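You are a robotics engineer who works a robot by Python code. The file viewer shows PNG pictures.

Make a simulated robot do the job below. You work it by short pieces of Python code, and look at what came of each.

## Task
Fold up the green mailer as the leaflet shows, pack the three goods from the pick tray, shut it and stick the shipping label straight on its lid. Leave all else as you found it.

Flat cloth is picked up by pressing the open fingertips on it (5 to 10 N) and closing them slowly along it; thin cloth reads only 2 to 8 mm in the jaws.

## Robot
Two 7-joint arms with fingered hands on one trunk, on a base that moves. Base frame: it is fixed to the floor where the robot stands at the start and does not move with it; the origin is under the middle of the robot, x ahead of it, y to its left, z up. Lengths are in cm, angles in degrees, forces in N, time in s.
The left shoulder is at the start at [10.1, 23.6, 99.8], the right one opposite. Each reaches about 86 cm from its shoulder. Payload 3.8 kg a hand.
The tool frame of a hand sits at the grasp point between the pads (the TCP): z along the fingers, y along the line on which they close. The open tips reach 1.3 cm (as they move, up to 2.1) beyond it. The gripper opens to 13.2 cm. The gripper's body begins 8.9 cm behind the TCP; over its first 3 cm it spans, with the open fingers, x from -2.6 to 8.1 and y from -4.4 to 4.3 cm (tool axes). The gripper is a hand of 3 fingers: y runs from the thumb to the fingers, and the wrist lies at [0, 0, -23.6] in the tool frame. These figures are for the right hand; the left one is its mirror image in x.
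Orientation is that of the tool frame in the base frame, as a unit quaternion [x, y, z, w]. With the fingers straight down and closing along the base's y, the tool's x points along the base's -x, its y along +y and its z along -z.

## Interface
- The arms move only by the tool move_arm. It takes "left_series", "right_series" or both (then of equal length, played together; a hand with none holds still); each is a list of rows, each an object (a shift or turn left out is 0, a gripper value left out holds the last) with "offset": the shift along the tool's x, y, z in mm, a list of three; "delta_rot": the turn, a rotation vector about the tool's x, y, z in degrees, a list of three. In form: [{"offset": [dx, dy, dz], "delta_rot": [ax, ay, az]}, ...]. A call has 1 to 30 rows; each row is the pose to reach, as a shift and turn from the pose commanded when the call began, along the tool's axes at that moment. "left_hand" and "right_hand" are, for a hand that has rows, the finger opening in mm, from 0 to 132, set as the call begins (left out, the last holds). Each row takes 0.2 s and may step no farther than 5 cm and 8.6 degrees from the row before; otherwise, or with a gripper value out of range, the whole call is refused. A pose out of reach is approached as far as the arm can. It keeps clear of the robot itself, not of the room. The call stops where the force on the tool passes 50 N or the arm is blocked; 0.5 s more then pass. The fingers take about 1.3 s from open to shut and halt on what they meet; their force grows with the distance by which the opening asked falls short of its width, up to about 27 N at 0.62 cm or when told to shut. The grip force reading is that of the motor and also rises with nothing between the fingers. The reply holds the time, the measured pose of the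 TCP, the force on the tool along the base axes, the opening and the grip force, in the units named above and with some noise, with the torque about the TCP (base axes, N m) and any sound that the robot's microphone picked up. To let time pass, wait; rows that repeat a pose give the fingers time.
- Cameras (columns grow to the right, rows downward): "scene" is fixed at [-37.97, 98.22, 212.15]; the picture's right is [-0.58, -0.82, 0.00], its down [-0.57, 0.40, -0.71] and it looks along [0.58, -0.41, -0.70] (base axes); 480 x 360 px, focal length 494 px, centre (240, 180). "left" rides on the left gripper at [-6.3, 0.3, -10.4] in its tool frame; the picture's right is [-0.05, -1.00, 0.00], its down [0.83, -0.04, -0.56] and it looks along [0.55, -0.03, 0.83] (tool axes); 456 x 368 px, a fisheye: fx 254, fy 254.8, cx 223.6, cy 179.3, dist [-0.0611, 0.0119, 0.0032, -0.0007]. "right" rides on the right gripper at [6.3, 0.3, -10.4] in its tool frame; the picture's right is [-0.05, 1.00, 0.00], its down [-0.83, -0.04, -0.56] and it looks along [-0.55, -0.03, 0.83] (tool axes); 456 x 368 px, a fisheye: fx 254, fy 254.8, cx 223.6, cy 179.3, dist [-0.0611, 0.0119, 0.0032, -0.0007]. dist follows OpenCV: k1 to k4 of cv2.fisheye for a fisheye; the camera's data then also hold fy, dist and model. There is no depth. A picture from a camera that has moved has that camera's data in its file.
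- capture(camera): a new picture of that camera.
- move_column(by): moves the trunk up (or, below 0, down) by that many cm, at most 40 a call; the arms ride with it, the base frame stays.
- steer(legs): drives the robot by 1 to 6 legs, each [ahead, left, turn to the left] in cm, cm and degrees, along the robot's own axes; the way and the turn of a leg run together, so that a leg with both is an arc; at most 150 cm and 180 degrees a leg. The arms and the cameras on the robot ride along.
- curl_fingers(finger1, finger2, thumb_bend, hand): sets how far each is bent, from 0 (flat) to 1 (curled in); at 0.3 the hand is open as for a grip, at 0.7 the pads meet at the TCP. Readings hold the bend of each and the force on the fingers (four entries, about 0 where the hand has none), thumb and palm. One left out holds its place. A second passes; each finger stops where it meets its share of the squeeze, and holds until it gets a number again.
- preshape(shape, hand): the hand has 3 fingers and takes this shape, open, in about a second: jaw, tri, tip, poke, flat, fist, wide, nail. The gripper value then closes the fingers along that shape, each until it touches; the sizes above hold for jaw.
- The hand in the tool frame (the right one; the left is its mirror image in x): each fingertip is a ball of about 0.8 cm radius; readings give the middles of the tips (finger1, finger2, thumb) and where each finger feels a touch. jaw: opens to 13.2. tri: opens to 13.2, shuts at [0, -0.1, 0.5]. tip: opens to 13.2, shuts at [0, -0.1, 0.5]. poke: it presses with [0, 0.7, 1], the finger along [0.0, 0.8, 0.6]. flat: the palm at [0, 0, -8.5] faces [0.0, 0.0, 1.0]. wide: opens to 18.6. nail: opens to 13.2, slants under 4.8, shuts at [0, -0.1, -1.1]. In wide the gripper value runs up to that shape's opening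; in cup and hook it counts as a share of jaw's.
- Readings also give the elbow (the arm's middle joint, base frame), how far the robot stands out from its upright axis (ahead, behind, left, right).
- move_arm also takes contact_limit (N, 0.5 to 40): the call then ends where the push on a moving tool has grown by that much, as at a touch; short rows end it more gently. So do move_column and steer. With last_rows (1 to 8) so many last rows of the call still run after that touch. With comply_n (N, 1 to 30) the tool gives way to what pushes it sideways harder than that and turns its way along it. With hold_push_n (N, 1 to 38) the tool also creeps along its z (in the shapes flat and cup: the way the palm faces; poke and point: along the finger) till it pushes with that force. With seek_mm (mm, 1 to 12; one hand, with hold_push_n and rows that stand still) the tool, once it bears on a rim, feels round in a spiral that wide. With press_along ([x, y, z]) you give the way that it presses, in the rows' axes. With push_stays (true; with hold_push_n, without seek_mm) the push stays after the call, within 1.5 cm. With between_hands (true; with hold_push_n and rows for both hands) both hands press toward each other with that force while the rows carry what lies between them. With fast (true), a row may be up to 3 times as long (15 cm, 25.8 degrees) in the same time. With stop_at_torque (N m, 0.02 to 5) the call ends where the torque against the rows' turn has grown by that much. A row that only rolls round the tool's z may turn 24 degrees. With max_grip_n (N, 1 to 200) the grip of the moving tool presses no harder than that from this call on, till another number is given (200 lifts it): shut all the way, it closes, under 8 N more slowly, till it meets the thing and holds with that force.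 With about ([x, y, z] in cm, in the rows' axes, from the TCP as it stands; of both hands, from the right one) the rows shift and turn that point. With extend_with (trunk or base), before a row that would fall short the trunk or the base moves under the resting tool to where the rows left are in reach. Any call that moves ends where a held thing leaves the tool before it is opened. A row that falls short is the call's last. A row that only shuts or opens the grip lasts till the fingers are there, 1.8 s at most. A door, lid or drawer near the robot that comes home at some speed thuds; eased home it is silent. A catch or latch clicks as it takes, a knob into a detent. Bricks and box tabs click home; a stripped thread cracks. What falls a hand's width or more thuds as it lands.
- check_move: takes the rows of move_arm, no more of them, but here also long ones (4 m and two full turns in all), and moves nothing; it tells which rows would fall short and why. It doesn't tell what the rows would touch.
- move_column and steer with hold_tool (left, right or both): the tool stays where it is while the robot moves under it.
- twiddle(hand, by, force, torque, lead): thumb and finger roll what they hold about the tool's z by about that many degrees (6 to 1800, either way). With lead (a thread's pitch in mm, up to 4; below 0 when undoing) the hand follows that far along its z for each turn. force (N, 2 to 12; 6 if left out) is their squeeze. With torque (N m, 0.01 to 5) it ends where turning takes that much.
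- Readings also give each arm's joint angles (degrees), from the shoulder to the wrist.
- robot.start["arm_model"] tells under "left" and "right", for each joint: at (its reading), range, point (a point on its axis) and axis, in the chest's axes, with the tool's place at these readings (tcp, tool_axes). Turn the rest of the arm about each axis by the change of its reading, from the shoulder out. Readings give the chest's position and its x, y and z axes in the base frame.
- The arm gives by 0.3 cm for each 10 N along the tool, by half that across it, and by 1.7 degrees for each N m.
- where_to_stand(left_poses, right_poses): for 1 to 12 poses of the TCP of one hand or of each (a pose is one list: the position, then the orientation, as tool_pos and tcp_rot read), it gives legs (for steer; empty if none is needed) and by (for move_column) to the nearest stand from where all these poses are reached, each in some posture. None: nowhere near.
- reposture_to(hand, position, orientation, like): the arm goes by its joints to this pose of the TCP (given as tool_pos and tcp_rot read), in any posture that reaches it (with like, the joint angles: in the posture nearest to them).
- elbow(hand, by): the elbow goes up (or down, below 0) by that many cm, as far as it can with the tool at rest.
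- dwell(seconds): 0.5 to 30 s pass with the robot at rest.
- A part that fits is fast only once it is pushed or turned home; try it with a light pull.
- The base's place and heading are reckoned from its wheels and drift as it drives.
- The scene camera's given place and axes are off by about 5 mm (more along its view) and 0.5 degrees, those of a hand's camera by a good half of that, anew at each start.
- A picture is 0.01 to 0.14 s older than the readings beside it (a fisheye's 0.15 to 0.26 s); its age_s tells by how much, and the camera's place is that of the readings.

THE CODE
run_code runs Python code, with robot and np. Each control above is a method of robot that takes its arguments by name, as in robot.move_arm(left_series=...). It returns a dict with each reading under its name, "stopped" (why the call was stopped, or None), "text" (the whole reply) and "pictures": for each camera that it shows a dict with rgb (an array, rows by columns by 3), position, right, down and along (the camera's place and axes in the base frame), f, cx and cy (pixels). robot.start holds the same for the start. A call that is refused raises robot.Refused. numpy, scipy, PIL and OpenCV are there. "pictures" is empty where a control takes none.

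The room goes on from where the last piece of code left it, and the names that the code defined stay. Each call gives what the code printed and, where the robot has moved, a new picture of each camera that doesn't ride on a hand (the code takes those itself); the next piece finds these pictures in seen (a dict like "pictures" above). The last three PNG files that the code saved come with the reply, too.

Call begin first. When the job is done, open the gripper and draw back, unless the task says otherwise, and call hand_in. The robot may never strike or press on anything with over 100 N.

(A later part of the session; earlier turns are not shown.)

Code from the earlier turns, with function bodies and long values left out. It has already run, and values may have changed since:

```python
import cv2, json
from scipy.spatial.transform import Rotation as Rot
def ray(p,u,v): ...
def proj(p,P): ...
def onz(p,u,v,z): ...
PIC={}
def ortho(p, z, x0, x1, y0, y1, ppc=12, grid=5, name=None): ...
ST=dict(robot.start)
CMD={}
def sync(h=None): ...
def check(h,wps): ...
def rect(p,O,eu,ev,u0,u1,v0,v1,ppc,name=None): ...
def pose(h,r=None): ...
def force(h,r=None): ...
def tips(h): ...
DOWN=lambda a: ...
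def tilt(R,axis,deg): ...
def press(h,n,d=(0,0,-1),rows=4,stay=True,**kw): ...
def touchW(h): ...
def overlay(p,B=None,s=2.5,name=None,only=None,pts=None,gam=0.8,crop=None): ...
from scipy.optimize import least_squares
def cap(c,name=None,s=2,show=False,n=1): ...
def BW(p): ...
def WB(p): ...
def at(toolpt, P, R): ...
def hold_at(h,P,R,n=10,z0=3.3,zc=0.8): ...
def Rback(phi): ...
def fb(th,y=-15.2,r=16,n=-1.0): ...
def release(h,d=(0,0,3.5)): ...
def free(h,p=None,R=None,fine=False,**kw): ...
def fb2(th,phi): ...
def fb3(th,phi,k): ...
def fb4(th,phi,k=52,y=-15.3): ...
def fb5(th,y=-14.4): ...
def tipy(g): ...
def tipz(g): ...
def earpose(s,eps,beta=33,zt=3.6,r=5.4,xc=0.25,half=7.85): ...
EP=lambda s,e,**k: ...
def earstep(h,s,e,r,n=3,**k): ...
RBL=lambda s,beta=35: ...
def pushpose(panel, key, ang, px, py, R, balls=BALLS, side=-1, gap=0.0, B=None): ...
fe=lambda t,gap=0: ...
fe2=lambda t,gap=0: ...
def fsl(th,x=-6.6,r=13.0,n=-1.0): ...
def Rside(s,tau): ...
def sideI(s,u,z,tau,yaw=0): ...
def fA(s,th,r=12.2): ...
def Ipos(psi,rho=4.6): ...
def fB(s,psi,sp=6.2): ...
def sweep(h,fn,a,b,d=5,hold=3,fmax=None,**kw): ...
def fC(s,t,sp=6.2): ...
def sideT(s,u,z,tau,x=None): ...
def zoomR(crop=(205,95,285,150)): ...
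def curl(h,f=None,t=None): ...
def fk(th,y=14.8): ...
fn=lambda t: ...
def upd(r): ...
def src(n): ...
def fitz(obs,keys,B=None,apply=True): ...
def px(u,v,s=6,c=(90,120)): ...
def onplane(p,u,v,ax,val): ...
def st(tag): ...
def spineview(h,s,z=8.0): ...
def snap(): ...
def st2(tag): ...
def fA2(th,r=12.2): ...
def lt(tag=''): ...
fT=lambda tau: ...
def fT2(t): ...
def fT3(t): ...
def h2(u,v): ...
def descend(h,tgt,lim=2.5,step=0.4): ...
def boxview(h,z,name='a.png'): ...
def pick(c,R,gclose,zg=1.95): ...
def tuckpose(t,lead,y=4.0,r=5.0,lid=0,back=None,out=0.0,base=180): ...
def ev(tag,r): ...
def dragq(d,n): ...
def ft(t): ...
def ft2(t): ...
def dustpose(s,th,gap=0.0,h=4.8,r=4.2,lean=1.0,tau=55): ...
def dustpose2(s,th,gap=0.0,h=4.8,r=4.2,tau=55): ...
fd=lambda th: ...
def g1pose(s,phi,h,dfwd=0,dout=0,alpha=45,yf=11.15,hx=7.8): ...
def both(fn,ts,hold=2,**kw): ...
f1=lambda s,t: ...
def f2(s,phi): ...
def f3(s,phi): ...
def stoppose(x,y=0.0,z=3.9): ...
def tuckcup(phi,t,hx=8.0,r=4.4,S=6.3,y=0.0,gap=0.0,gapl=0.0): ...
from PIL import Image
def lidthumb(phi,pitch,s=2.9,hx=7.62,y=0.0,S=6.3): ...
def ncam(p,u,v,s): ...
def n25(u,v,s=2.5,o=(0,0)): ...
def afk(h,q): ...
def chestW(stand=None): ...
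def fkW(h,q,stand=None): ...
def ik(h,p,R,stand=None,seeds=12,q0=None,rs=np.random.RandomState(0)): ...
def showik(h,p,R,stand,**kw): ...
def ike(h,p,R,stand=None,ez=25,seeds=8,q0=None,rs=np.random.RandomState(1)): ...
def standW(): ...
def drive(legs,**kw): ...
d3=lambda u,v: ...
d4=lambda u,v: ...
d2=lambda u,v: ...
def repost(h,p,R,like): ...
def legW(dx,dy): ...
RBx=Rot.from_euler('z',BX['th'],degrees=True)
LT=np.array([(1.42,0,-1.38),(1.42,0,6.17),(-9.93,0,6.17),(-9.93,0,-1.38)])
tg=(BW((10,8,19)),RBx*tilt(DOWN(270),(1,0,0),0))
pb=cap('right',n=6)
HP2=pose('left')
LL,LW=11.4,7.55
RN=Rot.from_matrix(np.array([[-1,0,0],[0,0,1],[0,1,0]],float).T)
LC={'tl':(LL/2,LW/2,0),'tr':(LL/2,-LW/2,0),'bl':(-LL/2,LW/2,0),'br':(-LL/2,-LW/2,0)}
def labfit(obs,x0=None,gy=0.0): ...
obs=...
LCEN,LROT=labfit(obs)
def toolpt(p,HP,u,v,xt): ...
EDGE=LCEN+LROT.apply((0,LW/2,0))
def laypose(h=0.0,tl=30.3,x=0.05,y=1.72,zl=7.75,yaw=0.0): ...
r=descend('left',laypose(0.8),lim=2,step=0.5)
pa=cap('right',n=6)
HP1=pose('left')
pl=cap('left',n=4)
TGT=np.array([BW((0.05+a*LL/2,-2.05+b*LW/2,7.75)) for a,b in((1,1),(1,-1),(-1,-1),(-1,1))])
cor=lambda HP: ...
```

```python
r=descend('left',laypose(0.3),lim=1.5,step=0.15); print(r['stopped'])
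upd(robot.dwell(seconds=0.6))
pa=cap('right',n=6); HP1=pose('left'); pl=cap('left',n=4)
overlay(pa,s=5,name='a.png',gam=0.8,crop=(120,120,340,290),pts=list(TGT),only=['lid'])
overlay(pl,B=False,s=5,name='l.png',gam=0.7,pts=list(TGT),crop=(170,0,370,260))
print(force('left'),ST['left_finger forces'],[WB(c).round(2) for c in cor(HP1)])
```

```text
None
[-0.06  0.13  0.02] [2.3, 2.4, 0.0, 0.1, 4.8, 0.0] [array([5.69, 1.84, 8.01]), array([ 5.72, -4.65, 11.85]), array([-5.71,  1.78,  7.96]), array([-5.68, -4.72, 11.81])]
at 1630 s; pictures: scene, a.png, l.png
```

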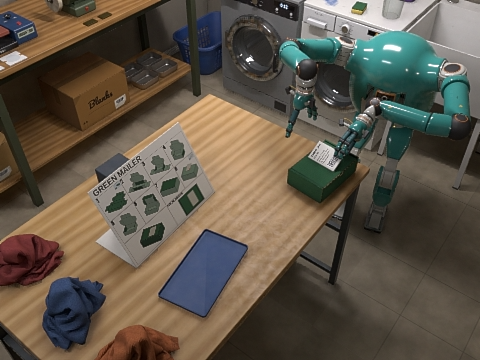

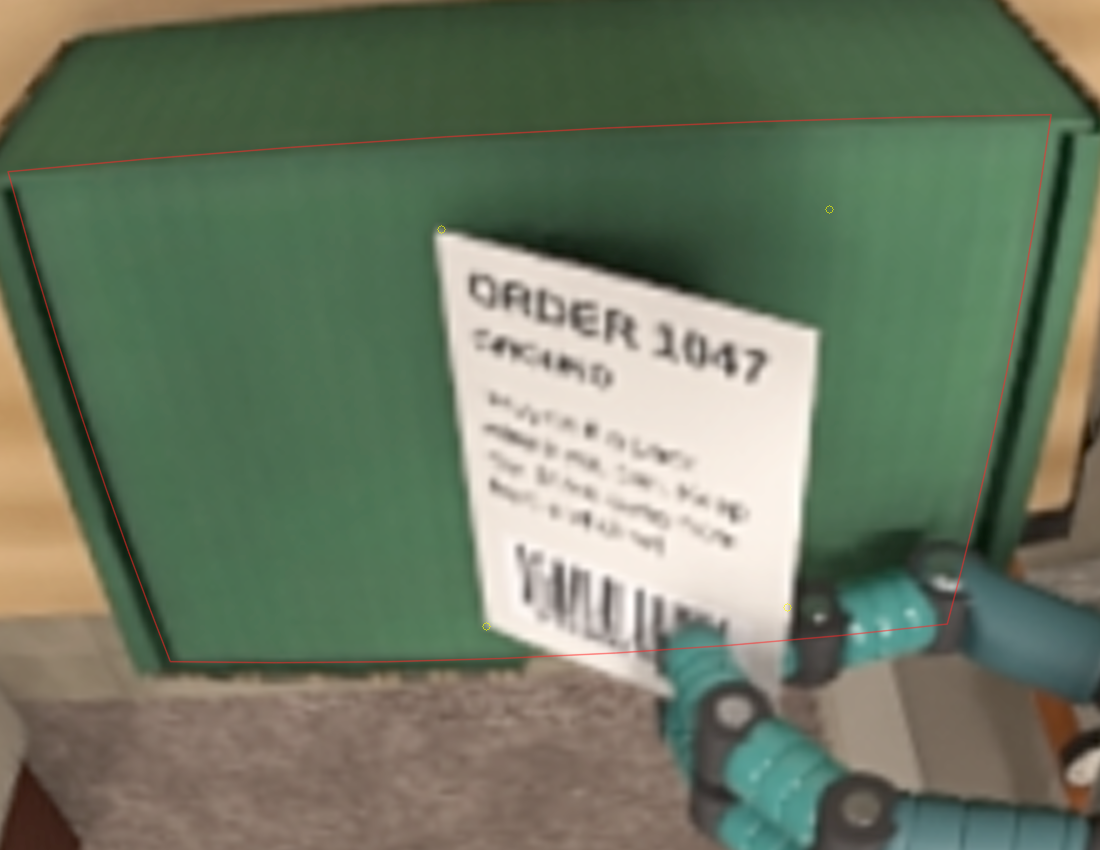

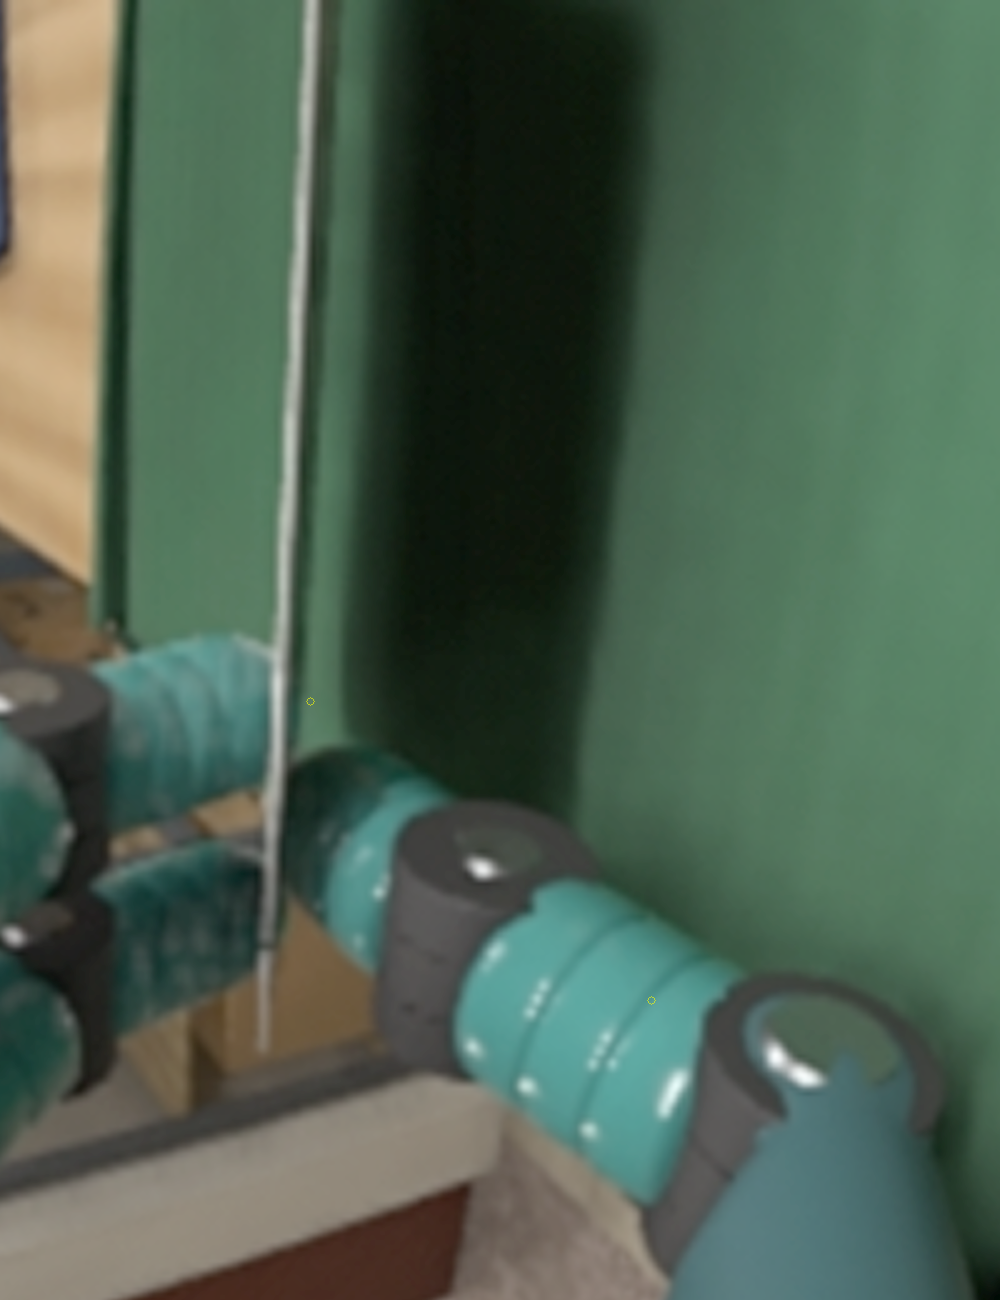

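```python
r=descend('left',laypose(0.18,y=1.68),lim=1.5,step=0.15); print(r['stopped'])
RP=RBx*DOWN(270)
pin=lambda z,x=1.2,y=1.3: at((0,0.19,0.3),(x,y,z),RP)
check('right',[pin(16),pin(9)])
free('right',BW((10,1,19)),RP,g=0,hold=7)
print(ST['right_fingertips'])
free('right',*pin(16)); free('right',*pin(10.2),step=2,fine=True)
upd(robot.dwell(seconds=0.5))
pa=cap('right',n=4); pl=cap('left',n=4)
print([WB(t).round(2) for t in tips('right')])
overlay(pa,s=2.5,name='a.png',gam=0.8,pts=list(TGT),only=['lid'])
overlay(pl,B=False,s=2.5,name='l.png',gam=0.7,pts=list(TGT))
```

```text
None
every row is in reach
right fingertips at the last pose, as now bent (base frame): [[59.1, -10.6, 88.8], [56.7, -10.9, 88.8], [55.9, 3.8, 88.8]]
[[1.25, 5.08, 0.53], [-1.16, 4.66, 0.5], [0.01, -5.38, 0.37]]
[array([ 2.41,  1.3 , 10.1 ]), array([ 0.09,  1.51, 10.27]), array([ 1.28,  1.57, 10.3 ])]
at 1637 s; pictures: scene, a.png, l.png
```

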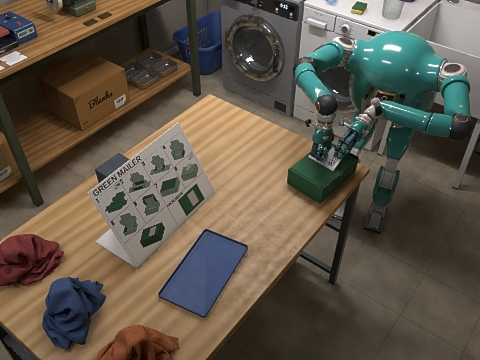

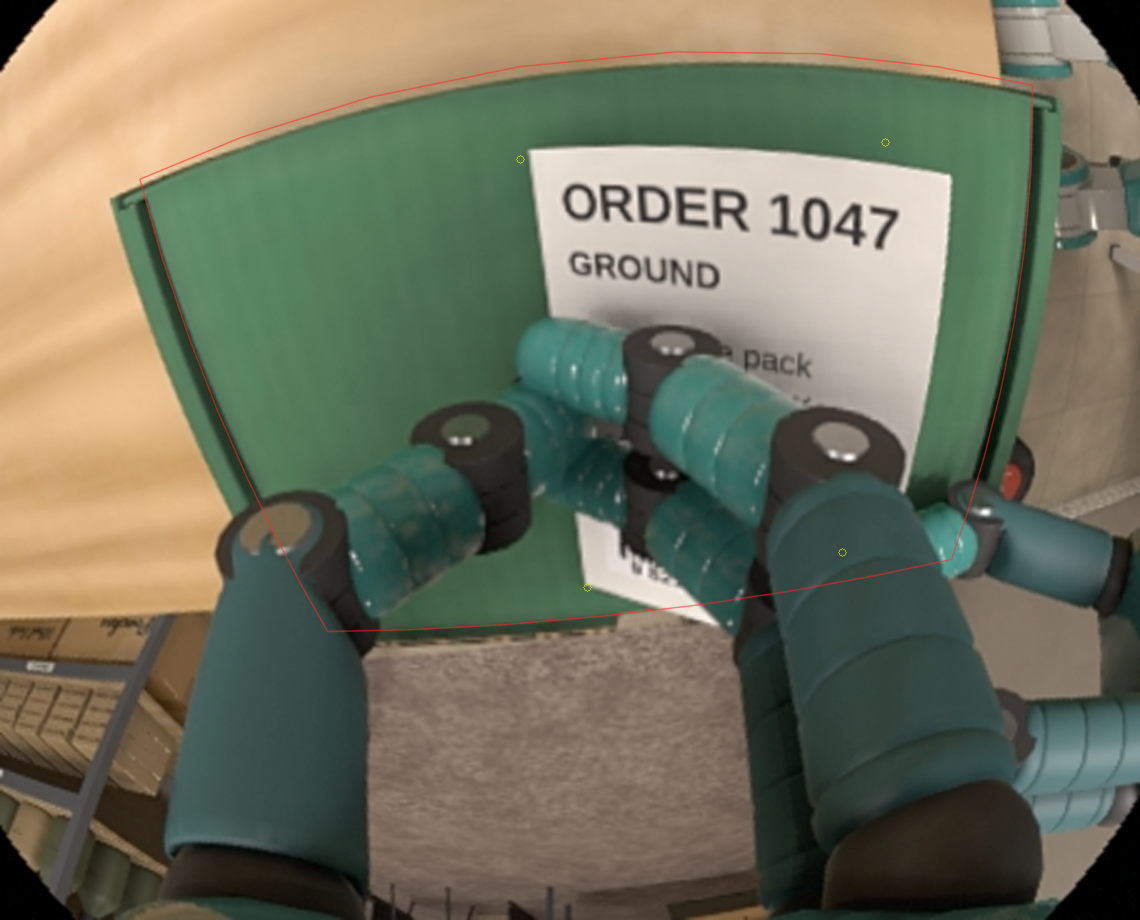

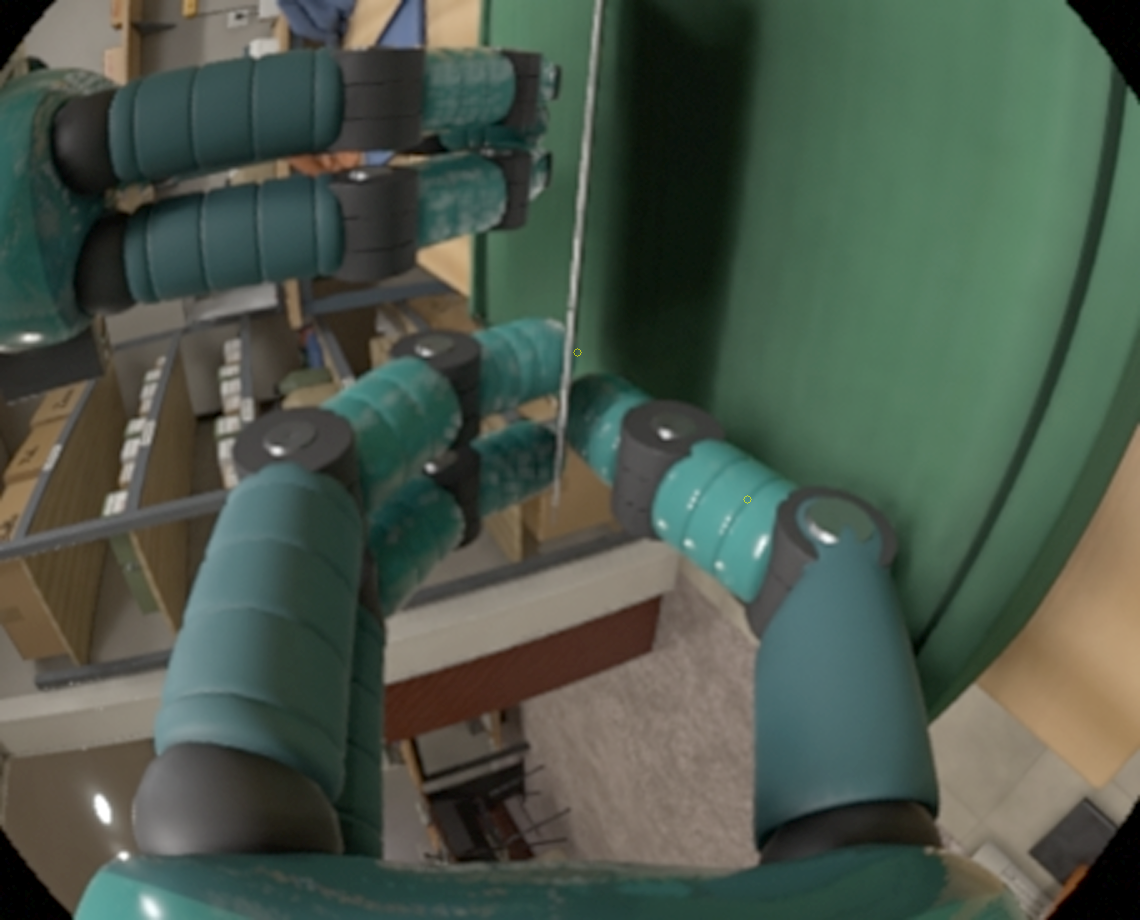

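```python
print(ST['left_finger forces'],ST['left_fingertips'],ST['left_touch'],force('left'))
HP1=pose('left')
overlay(pl,B=False,s=8,name='l.png',gam=0.7,crop=(180,110,270,220))
for nm,q in [('tl',(529,150)),('bl',(584,590))]: print(nm,WB(onz(pa,*n25(*q),7.75)).round(2))
for nm,q in [('lid back l',(146,198)),('lid back r',(1033,97)),('lid front l',(337,632))]: print(nm,WB(onz(pa,*n25(*q),7.75)).round(2))
im=ortho(pa,7.75,-16,4,-25,1,ppc=38,grid=2); Image.fromarray((255*(im/255.)**0.7).astype(np.uint8)).save('o.png')
```

```text
[2.2, 2.3, 0.0, 0.0, 4.5, 0.0] [[-1.19, 0.63, 0.44], [1.22, 0.74, 0.46], [0.02, -0.72, 0.34]] [[-1.04, 0.0, 0.47], [1.17, 0.08, 0.45], [-0.02, -0.02, 0.53]] [-0.03  0.04 -0.19]
tl [5.91 1.53 7.75]
bl [-5.73  1.82  7.75]
lid back l [ 7.11 10.19  7.75]
lid back r [  7.31 -10.24   7.75]
lid front l [-6.98  9.89  7.75]
at 1637 s; pictures: l.png, o.png
```

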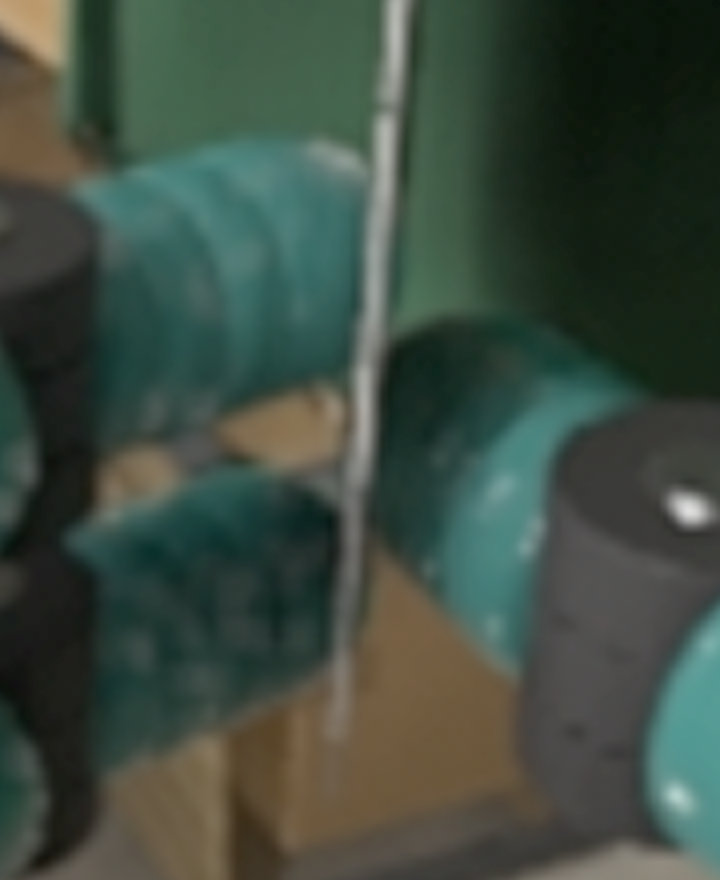

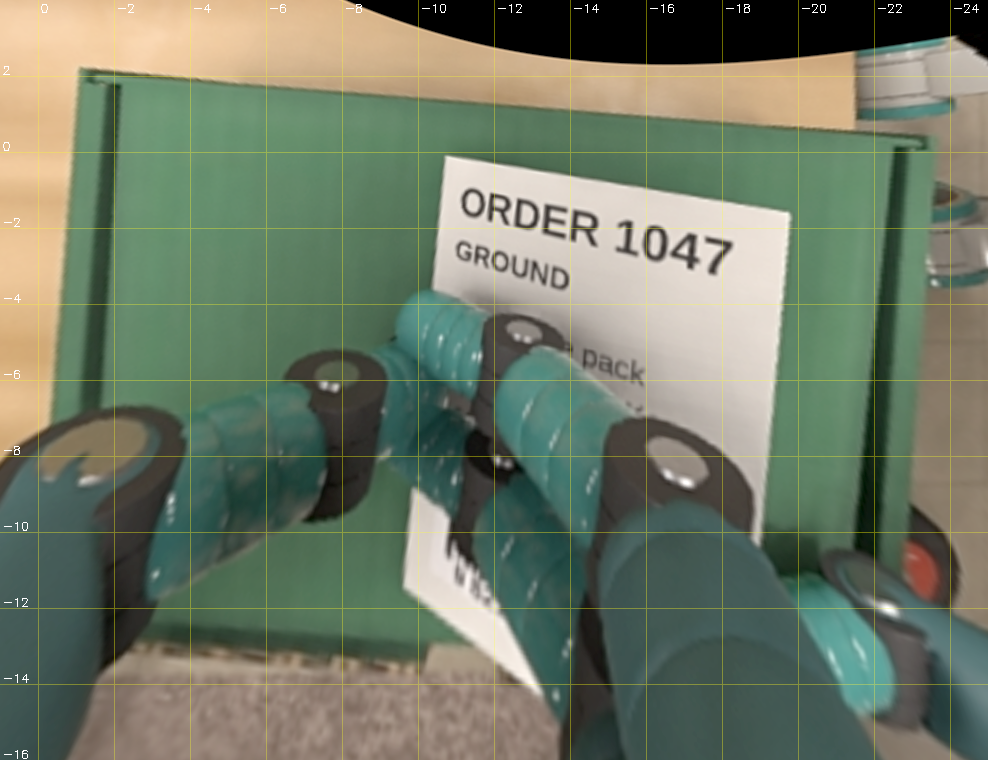

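```python
ft_=np.array(ST['right_fingertips']); mid=(ft_[0]+ft_[1])/2
RP2=RBx*Rot.from_euler('y',-3,degrees=True)*Rot.from_euler('z',3,degrees=True)*DOWN(270)
pin=lambda z,x=1.2,y=1.15: at(mid,(x,y,z),RP2)
free('right',*pin(10.0))
print([WB(t).round(2) for t in tips('right')])
r=descend('right',pin(8.5),lim=1.5,step=0.1); print(r['stopped'],[WB(t).round(2) for t in tips('right')],force('right'))
r=press('right',2.5,rows=5)
print([WB(t).round(2) for t in tips('right')],[None if t is None else WB(t).round(2) for t in touchW('right') or []],force('left'),ST['left_finger forces'])
pa=cap('right',n=3); pl=cap('left',n=3)
overlay(pa,s=2.5,name='a.png',gam=0.8,pts=list(TGT),only=['lid'])
overlay(pl,B=False,s=2.5,name='l.png',gam=0.7,pts=list(TGT))
```

```text
[array([2.38, 1.26, 9.92]), array([0.04, 1.35, 9.94]), array([ 1.22,  1.47, 10.04])]
stopped in row 14 (right hand): the force on the tool changed by as much as was asked; the commanded pose now lies on the row's line, as far along as the tool got [array([2.3 , 1.16, 8.76]), array([-0.03,  1.25,  8.79]), array([1.15, 1.37, 8.89])] [0.22 0.04 0.5 ]
R p [ -4.94 -10.65   9.04] z [ 0.06 -0.01 -1.  ] y [-0.1  -0.99  0.01] F [0.2 0.8 1.8] w 0.0 ff [0.3, 1.9, 0.0, 0.1] T [array([ -4.11, -12.96,   9.48]), array([ -6.36, -12.85,   9.19]), None]
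[array([2.3 , 1.18, 8.71]), array([-0.04,  1.27,  8.74]), array([1.14, 1.39, 8.84])] [array([ 2.08, -1.01,  9.48]), array([-0.17, -1.08,  9.19]), None] [-0.29 -0.52 -1.13] [2.2, 1.8, 0.0, 0.1, 5.3, 0.1]
at 1642 s; pictures: scene, a.png, l.png
```

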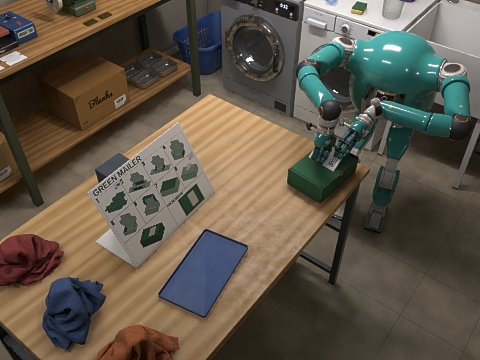

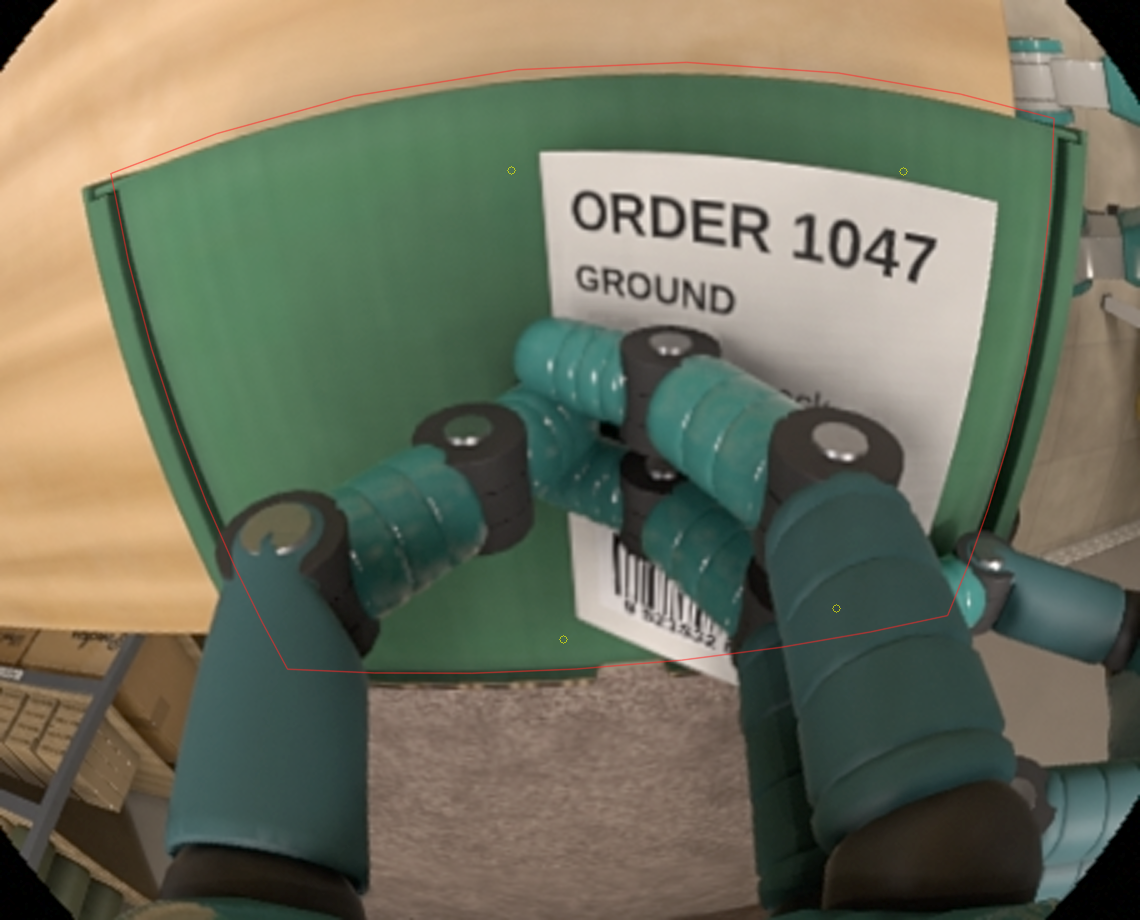

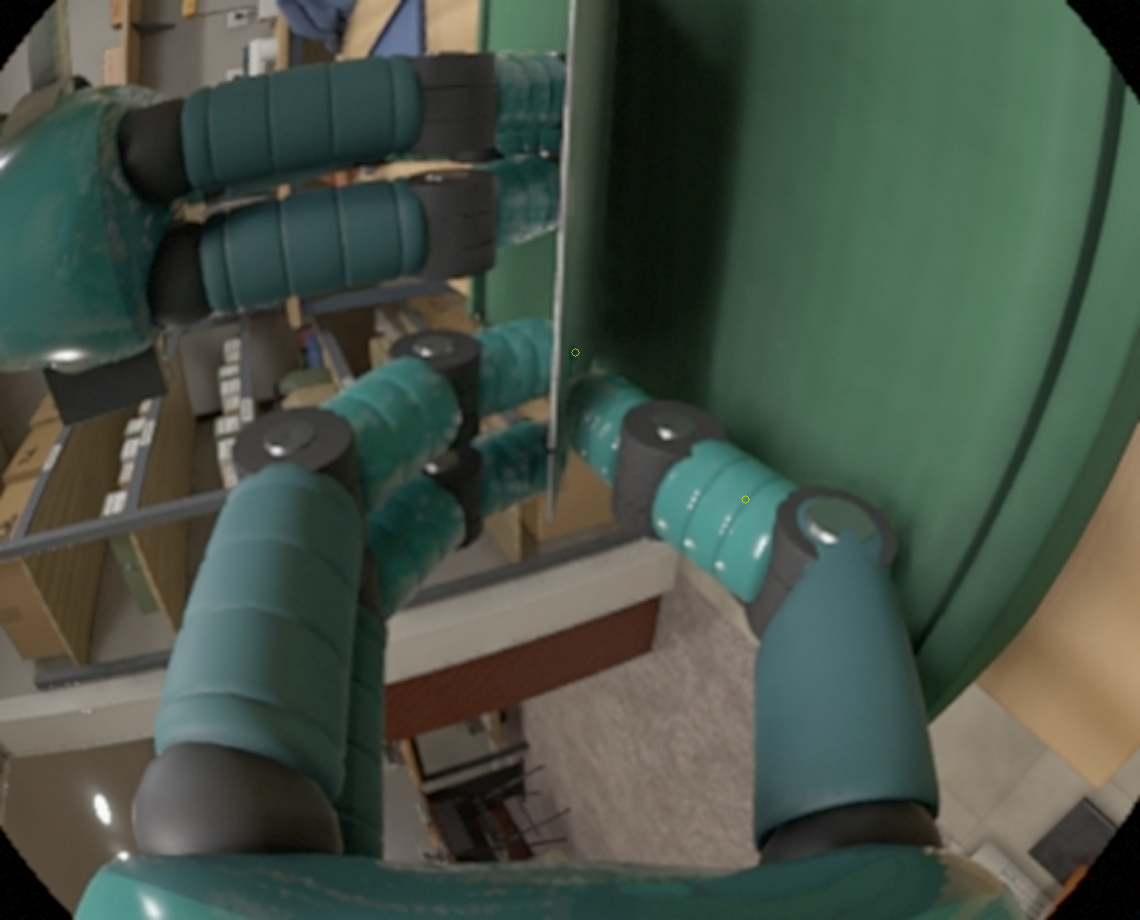

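```python
for z in (7.75,7.55):
    print(z,[WB(onz(pa,*n25(*q),z)).round(2) for q in [(540,152),(577,617),(117,186),(1057,126)]])
release('right',(0,0.5,2.0))
print(ST['left_finger forces'])
free('right',CMD['right'][0]+RBx.apply([0,2.5,1.5]),RBx*DOWN(270),g=70,hold=5)
upd(robot.dwell(seconds=0.5))
print(ST['right_fingertips'],ST['right_bend'],ST['left_finger forces'],ST['left_fingertips'])
pa=cap('right',n=4); pl=cap('left',n=3)
overlay(pa,s=2.5,name='a.png',gam=0.8,pts=list(TGT),only=['lid'])
overlay(pl,B=False,s=2.5,name='l.png',gam=0.7,pts=list(TGT))
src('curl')
```

```text
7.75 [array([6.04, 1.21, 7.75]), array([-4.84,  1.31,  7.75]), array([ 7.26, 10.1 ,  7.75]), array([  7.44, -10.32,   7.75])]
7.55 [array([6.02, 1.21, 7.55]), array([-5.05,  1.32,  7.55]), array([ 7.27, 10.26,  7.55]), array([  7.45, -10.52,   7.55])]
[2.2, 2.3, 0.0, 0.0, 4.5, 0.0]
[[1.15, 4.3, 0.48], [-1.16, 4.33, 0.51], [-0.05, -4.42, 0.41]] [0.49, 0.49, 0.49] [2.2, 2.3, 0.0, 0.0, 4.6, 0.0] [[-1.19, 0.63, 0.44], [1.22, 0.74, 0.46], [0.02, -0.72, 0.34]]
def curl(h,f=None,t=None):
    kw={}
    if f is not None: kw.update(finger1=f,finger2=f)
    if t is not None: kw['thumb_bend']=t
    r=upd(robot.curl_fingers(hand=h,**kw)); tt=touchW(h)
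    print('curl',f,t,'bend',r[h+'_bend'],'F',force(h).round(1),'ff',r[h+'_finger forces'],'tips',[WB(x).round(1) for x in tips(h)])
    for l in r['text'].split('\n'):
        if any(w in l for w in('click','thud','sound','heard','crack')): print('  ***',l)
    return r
at 1645 s; pictures: scene, a.png, l.png
```

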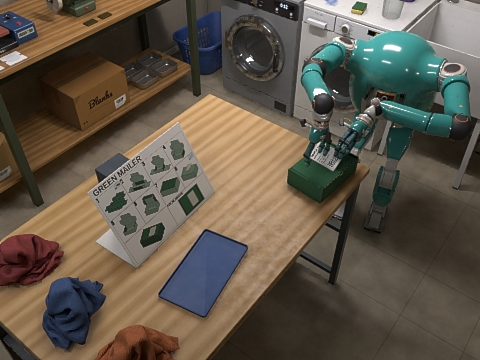

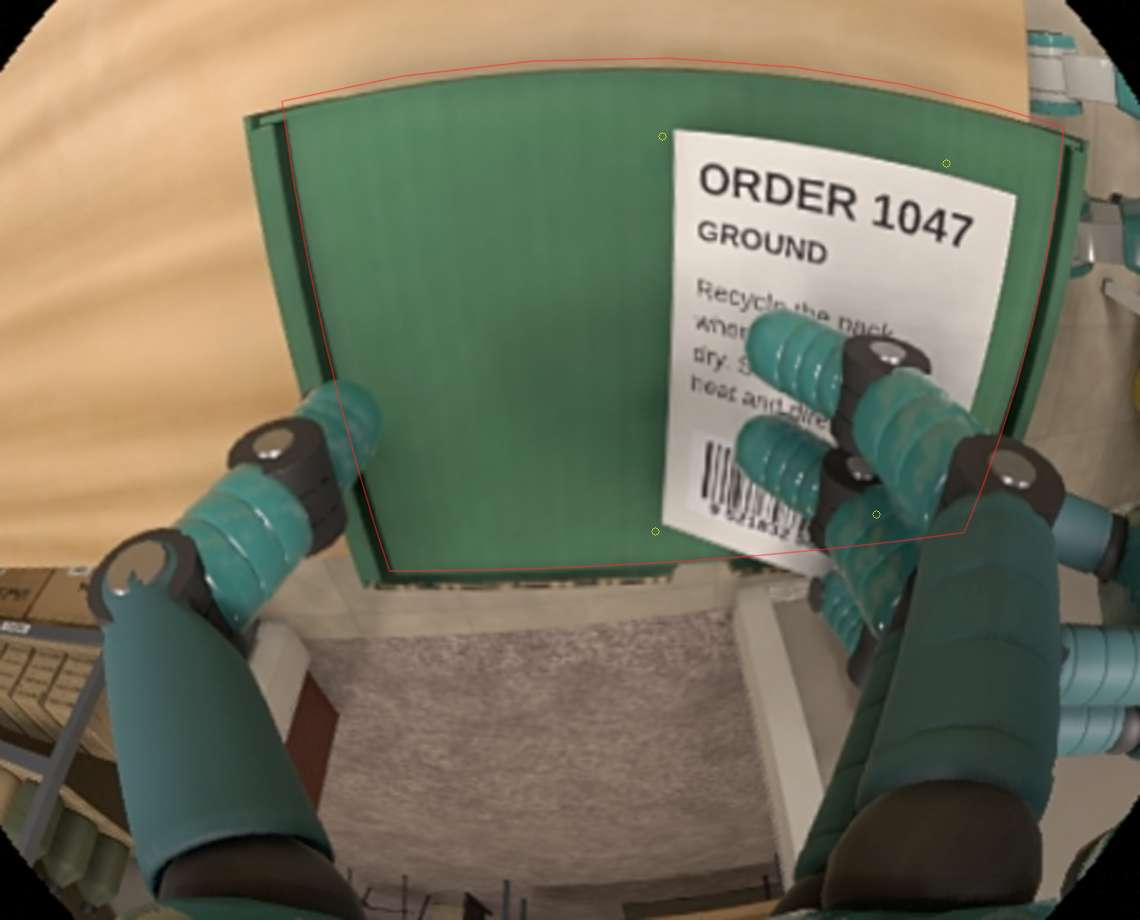

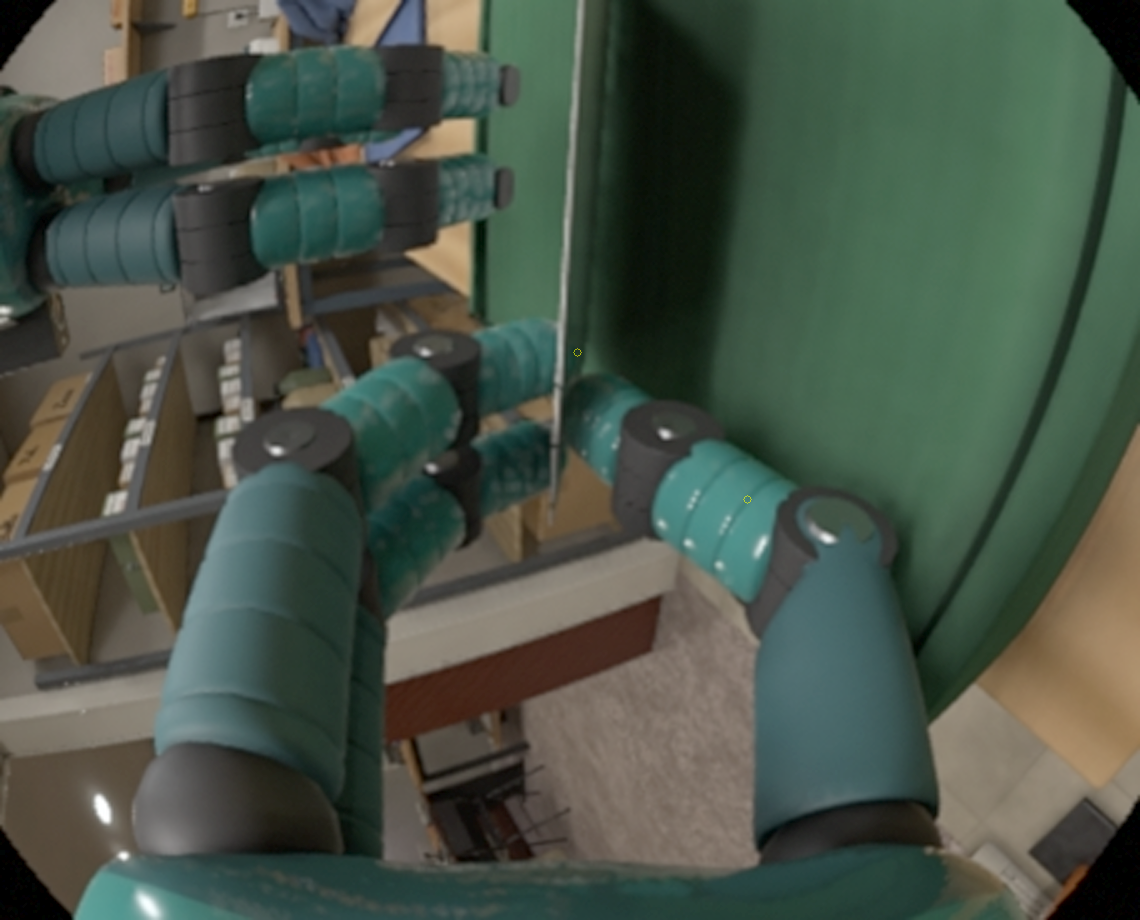

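```python
for z in (7.75,7.55,7.35):
    a,b=[WB(onz(pa,*n25(*q),z)) for q in [(675,129),(663,523)]]; print(z,a.round(2),b.round(2),np.linalg.norm(a-b).round(2))
curl('right',None,0.25)
ft_=np.array(ST['right_fingertips']); mid=(ft_[0]+ft_[1])/2; print(ft_)
RP=RBx*DOWN(270)
pin=lambda z,x=1.2,y=1.2: at(mid,(x,y,z),RP)
check('right',[pin(11,y=3.4),pin(8.3,y=3.4)])
free('right',*pin(12,y=3.4)); free('right',*pin(9.3,y=3.4),step=1.5)
r=descend('right',pin(7.9,y=3.4),lim=1.2,step=0.1); print(r['stopped'],[WB(t).round(2) for t in tips('right')],force('right'),ST['right_finger forces'])
upd(robot.dwell(seconds=0.5)); print([WB(t).round(2) for t in tips('right')],force('right'),ST['right_finger forces'],[None if t is None else WB(t).round(2) for t in touchW('right') or []])
pb=cap('right',n=4); pl=cap('left',n=3)
overlay(pb,s=2.5,name='a.png',gam=0.8,pts=list(TGT),only=['lid'])
overlay(pl,B=False,s=2.5,name='l.png',gam=0.7,pts=list(TGT))
```

```text
7.75 [5.93 1.43 7.75] [-5.31  1.49  7.75] 11.23
7.55 [5.91 1.4  7.55] [-5.48  1.46  7.55] 11.39
7.35 [5.89 1.36 7.35] [-5.66  1.43  7.35] 11.55
curl None 0.25 bend [0.49, 0.49, 0.36] F [-0.1  0.1  0. ] ff [0.0, 0.0, 0.1, 0.0, 0.0, 0.0] tips [array([ 2.3, -0. , 12. ]), array([-0. , -0. , 11.9]), array([ 1.2, 11. , 12. ])]
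[[ 1.15  4.3   0.48]
 [-1.16  4.33  0.51]
 [ 0.03 -6.73  0.56]]
right hand would fall short: row 1, 2 (row 1: the arm is stretched; short by 1.1 cm and 1.0 degrees; no clear posture reaches the last pose from here; it does with the base 10.0 cm ahead and 0.0 to the left; it does with the tool turned by [15.0, 2.0, 0.0] degrees about the base axes; with extend_with the robot looks for a place from which the rows are in reach)
right fingertips at the last pose, as now bent (base frame): [[57.6, -1.5, 88.3], [55.2, -1.9, 88.3], [54.9, 9.2, 88.2]]
   >> ['right hand out of reach, approached as far as the arm can: row 1 (row 1: the arm is stretched; short by 1.4 cm and 1.0 degrees)']
  [right off by 1.35 cm 1.7 deg] chest axes: [[-0.4146, 0.7457, -0.5216], [-0.8741, -0.4858, 0.0002], [-0.2533, 0.4559, 0.8532]]
   >> ['right hand out of reach, approached as far as the arm can: row 2 (row 2: the arm is stretched; short by 1.1 cm and 1.0 degrees)']
  [right off by 2.14 cm 0.9 deg] chest axes: [[-0.4146, 0.7458, -0.5215], [-0.874, -0.4859, 0.0], [-0.2534, 0.4558, 0.8532]]
Traceback (most recent call last):
  File "code272", line 9, in <module>
    free('right',*pin(12,y=3.4)); free('right',*pin(9.3,y=3.4),step=1.5)
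                                  ~~~~^^^^^^^^^^^^^^^^^^^^^^^^^^^^^^^^^^
  File "code58", line 16, in free
    if np.linalg.norm(m[0]-tgt[0])>1.5 or np.degrees((m[1].inv()*tgt[1]).magnitude())>5: raise Halt('short '+h+str(m[0])+[l for l in r['text'].split('\n') if 'reach' in l].__str__())
                                                                                         ^^^^^^^^^^^^^^^^^^^^^^^^^^^^^^^^^^^^^^^^^^^^^^^^^^^^^^^^^^^^^^^^^^^^^^^^^^^^^^^^^^^^^^^^^^^^^
Halt: short right[-4.06 -5.24 11.68]['right hand out of reach, approached as far as the arm can: row 2 (row 2: the arm is stretched; short by 1.1 cm and 1.0 degrees)']
at 1648 s; pictures: scene
```

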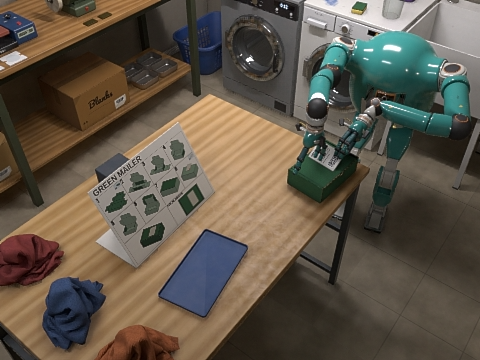

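```python
sync('right'); print([WB(t).round(2) for t in tips('right')],WB(pose('left')[0]),ST['left_finger forces'])
check('right',[pin(10.5,y=0.95),pin(8.5,y=0.95)])
free('right',*pin(10.3,y=0.95),step=1,fine=True)
print([WB(t).round(2) for t in tips('right')])
r=descend('right',pin(8.3,y=0.95),lim=1.2,step=0.1); print(r['stopped'],[WB(t).round(2) for t in tips('right')],force('right'),ST['right_finger forces'])
r=press('right',2.2,rows=4)
print([WB(t).round(2) for t in tips('right')],[None if t is None else WB(t).round(2) for t in touchW('right') or []],force('left'),ST['left_finger forces'])
pa=cap('right',n=3); pl=cap('left',n=3)
overlay(pa,s=2.5,name='a.png',gam=0.8,pts=list(TGT),only=['lid'])
overlay(pl,B=False,s=2.5,name='l.png',gam=0.7,pts=list(TGT))
```

```text
[array([ 2.41,  2.33, 11.17]), array([ 0.1 ,  2.45, 11.16]), array([ 2.05, 14.77, 11.71])] [-4.15 -3.84 11.3 ] [2.3, 2.7, 0.0, 0.0, 5.0, 0.1]
every row is in reach
right fingertips at the last pose, as now bent (base frame): [[58.2, -4.0, 88.4], [55.8, -4.3, 88.4], [55.3, 8.1, 88.7]]
[array([ 2.35,  0.79, 10.31]), array([ 0.04,  0.93, 10.27]), array([ 2.16, 13.23, 10.77])]
stopped in row 14 (right hand): the force on the tool changed by as much as was asked; the commanded pose now lies on the row's line, as far along as the tool got [array([2.41, 0.88, 9.1 ]), array([0.06, 0.97, 9.08]), array([ 2.18, 13.26,  9.58])] [-0.72  0.74  0.7 ] [0.3, 0.0, 0.0, 0.1, 0.1, 0.0]
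R p [-4.14 -6.84  9.43] z [ 0. -0. -1.] y [-0.15 -0.99  0.  ] F [0.1 0.3 1.4] w 10.91 ff [2.0, 0.0, 0.0, 0.0] T [array([ -3.2 , -11.29,   8.11]), None, None]
[array([2.44, 0.77, 8.94]), array([0.09, 0.86, 8.93]), array([ 2.21, 13.16,  9.4 ])] [array([2.86, 0.73, 8.11]), None, None] [-0.   -0.25 -0.12] [1.5, 3.4, 0.0, 0.0, 5.3, 0.0]
at 1654 s; pictures: scene, a.png, l.png
```

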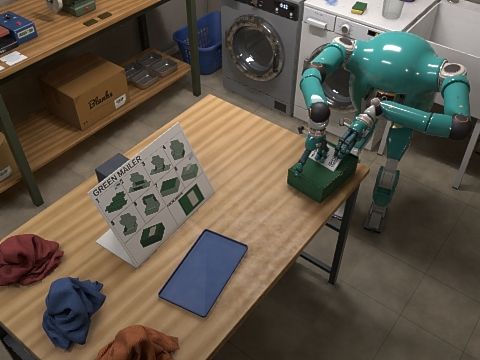

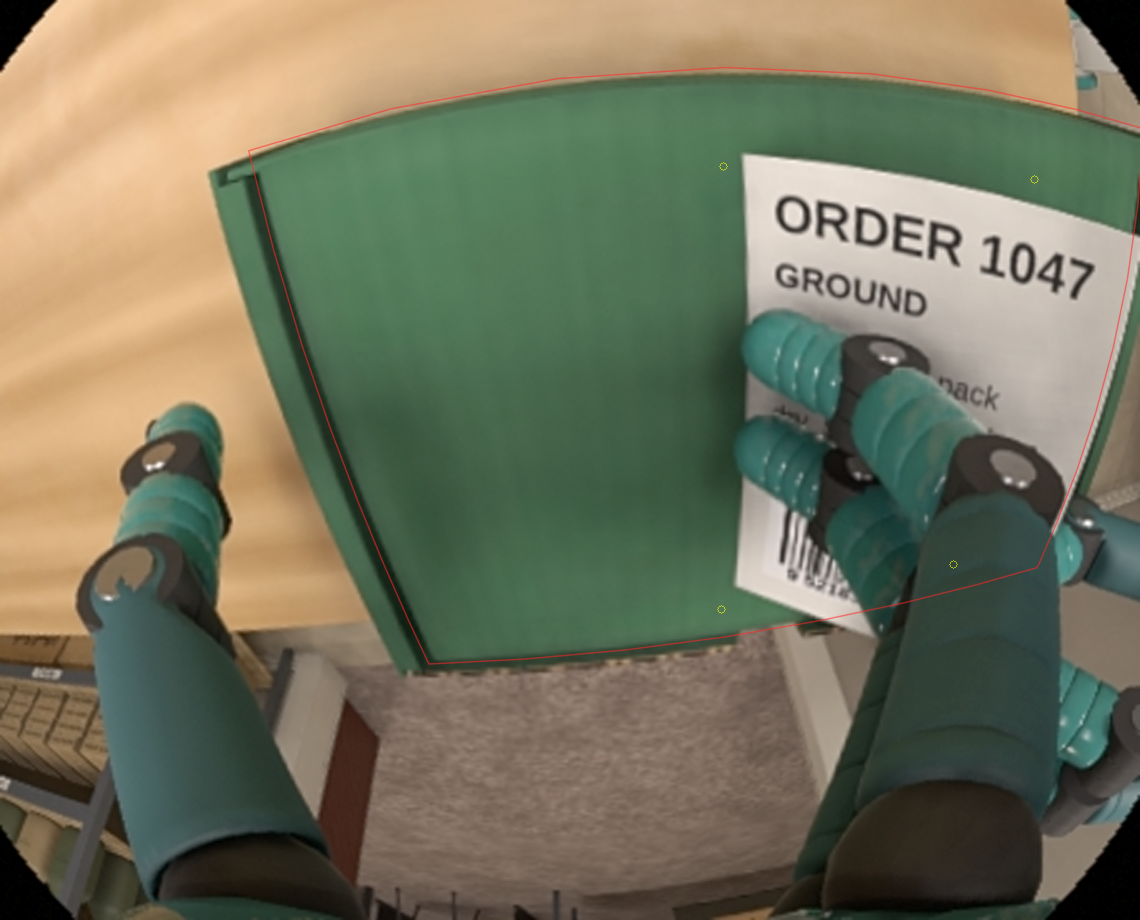

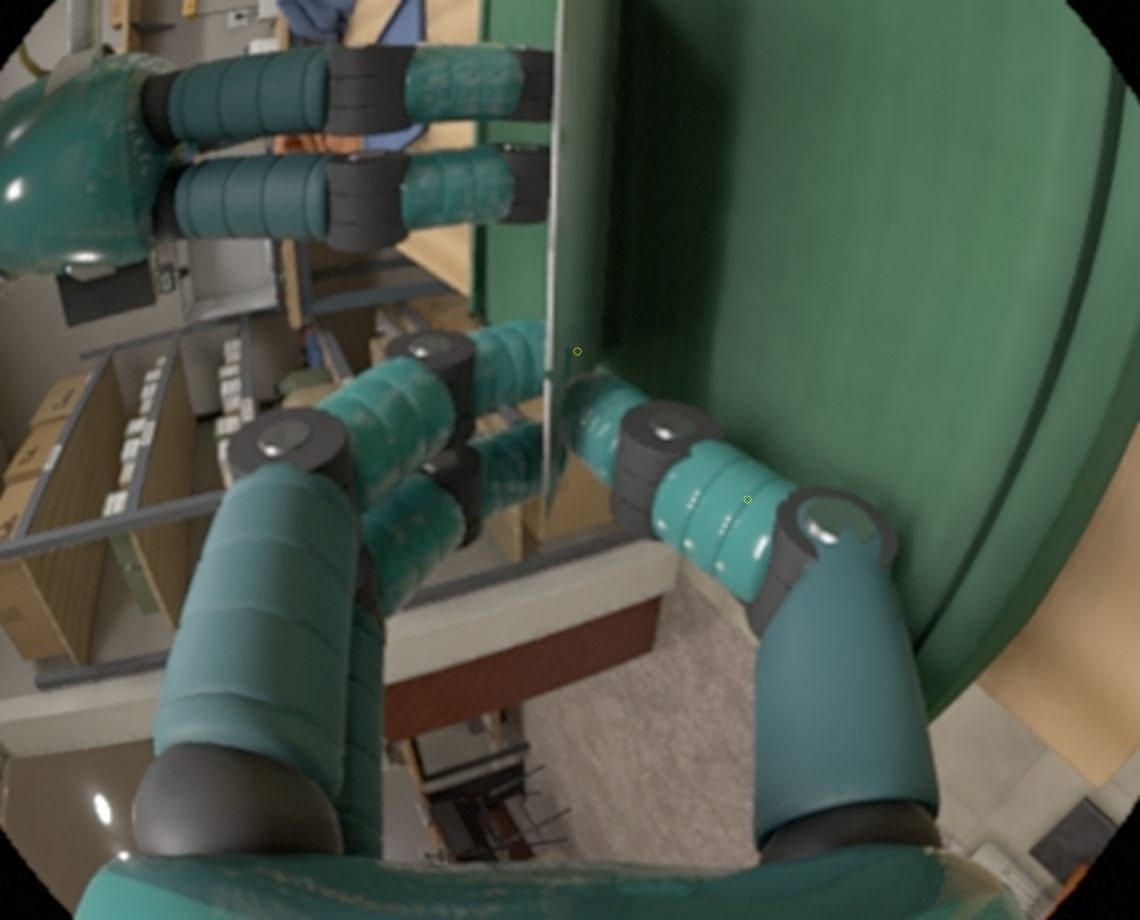

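```python
def boxortho(p,z,name,ppc=40,x0=-9,x1=9,y0=-13,y1=13,gam=0.7):
    im=rect(p,BW((0,0,z)),RBx.apply([0,-1,0]),RBx.apply([-1,0,0]),-y1,-y0,-x1,-x0,ppc); im=np.ascontiguousarray((255*(im/255.)**gam).astype(np.uint8)); ov=im.copy()
    for x in range(int(x0),int(x1)+1):
        r_=int((x1-x)*ppc); cv2.line(ov,(0,r_),(im.shape[1],r_),(255,255,0),1); cv2.putText(im,str(x),(2,r_-2),0,0.4,(255,255,255),1)
    for y in range(int(y0),int(y1)+1):
        c_=int((y1-y)*ppc); cv2.line(ov,(c_,0),(c_,im.shape[0]),(255,255,0),1); cv2.putText(im,str(y),(c_+2,12),0,0.4,(255,255,255),1)
    Image.fromarray(cv2.addWeighted(ov,0.2,im,0.8,0)).save(name)
boxortho(pa,7.65,'o.png')
overlay(pl,B=False,s=6,name='l.png',gam=0.55,crop=(180,60,320,230))
print(ST['left_fingertips'],ST['left_touch'])
```

```text
[[-1.23, 0.81, 0.47], [1.22, 0.74, 0.46], [0.0, -0.62, 0.44]] [[-1.23, 0.06, 0.43], [1.09, 0.12, 0.4], [-0.02, 0.04, 0.54]]
at 1654 s; pictures: o.png, l.png
```

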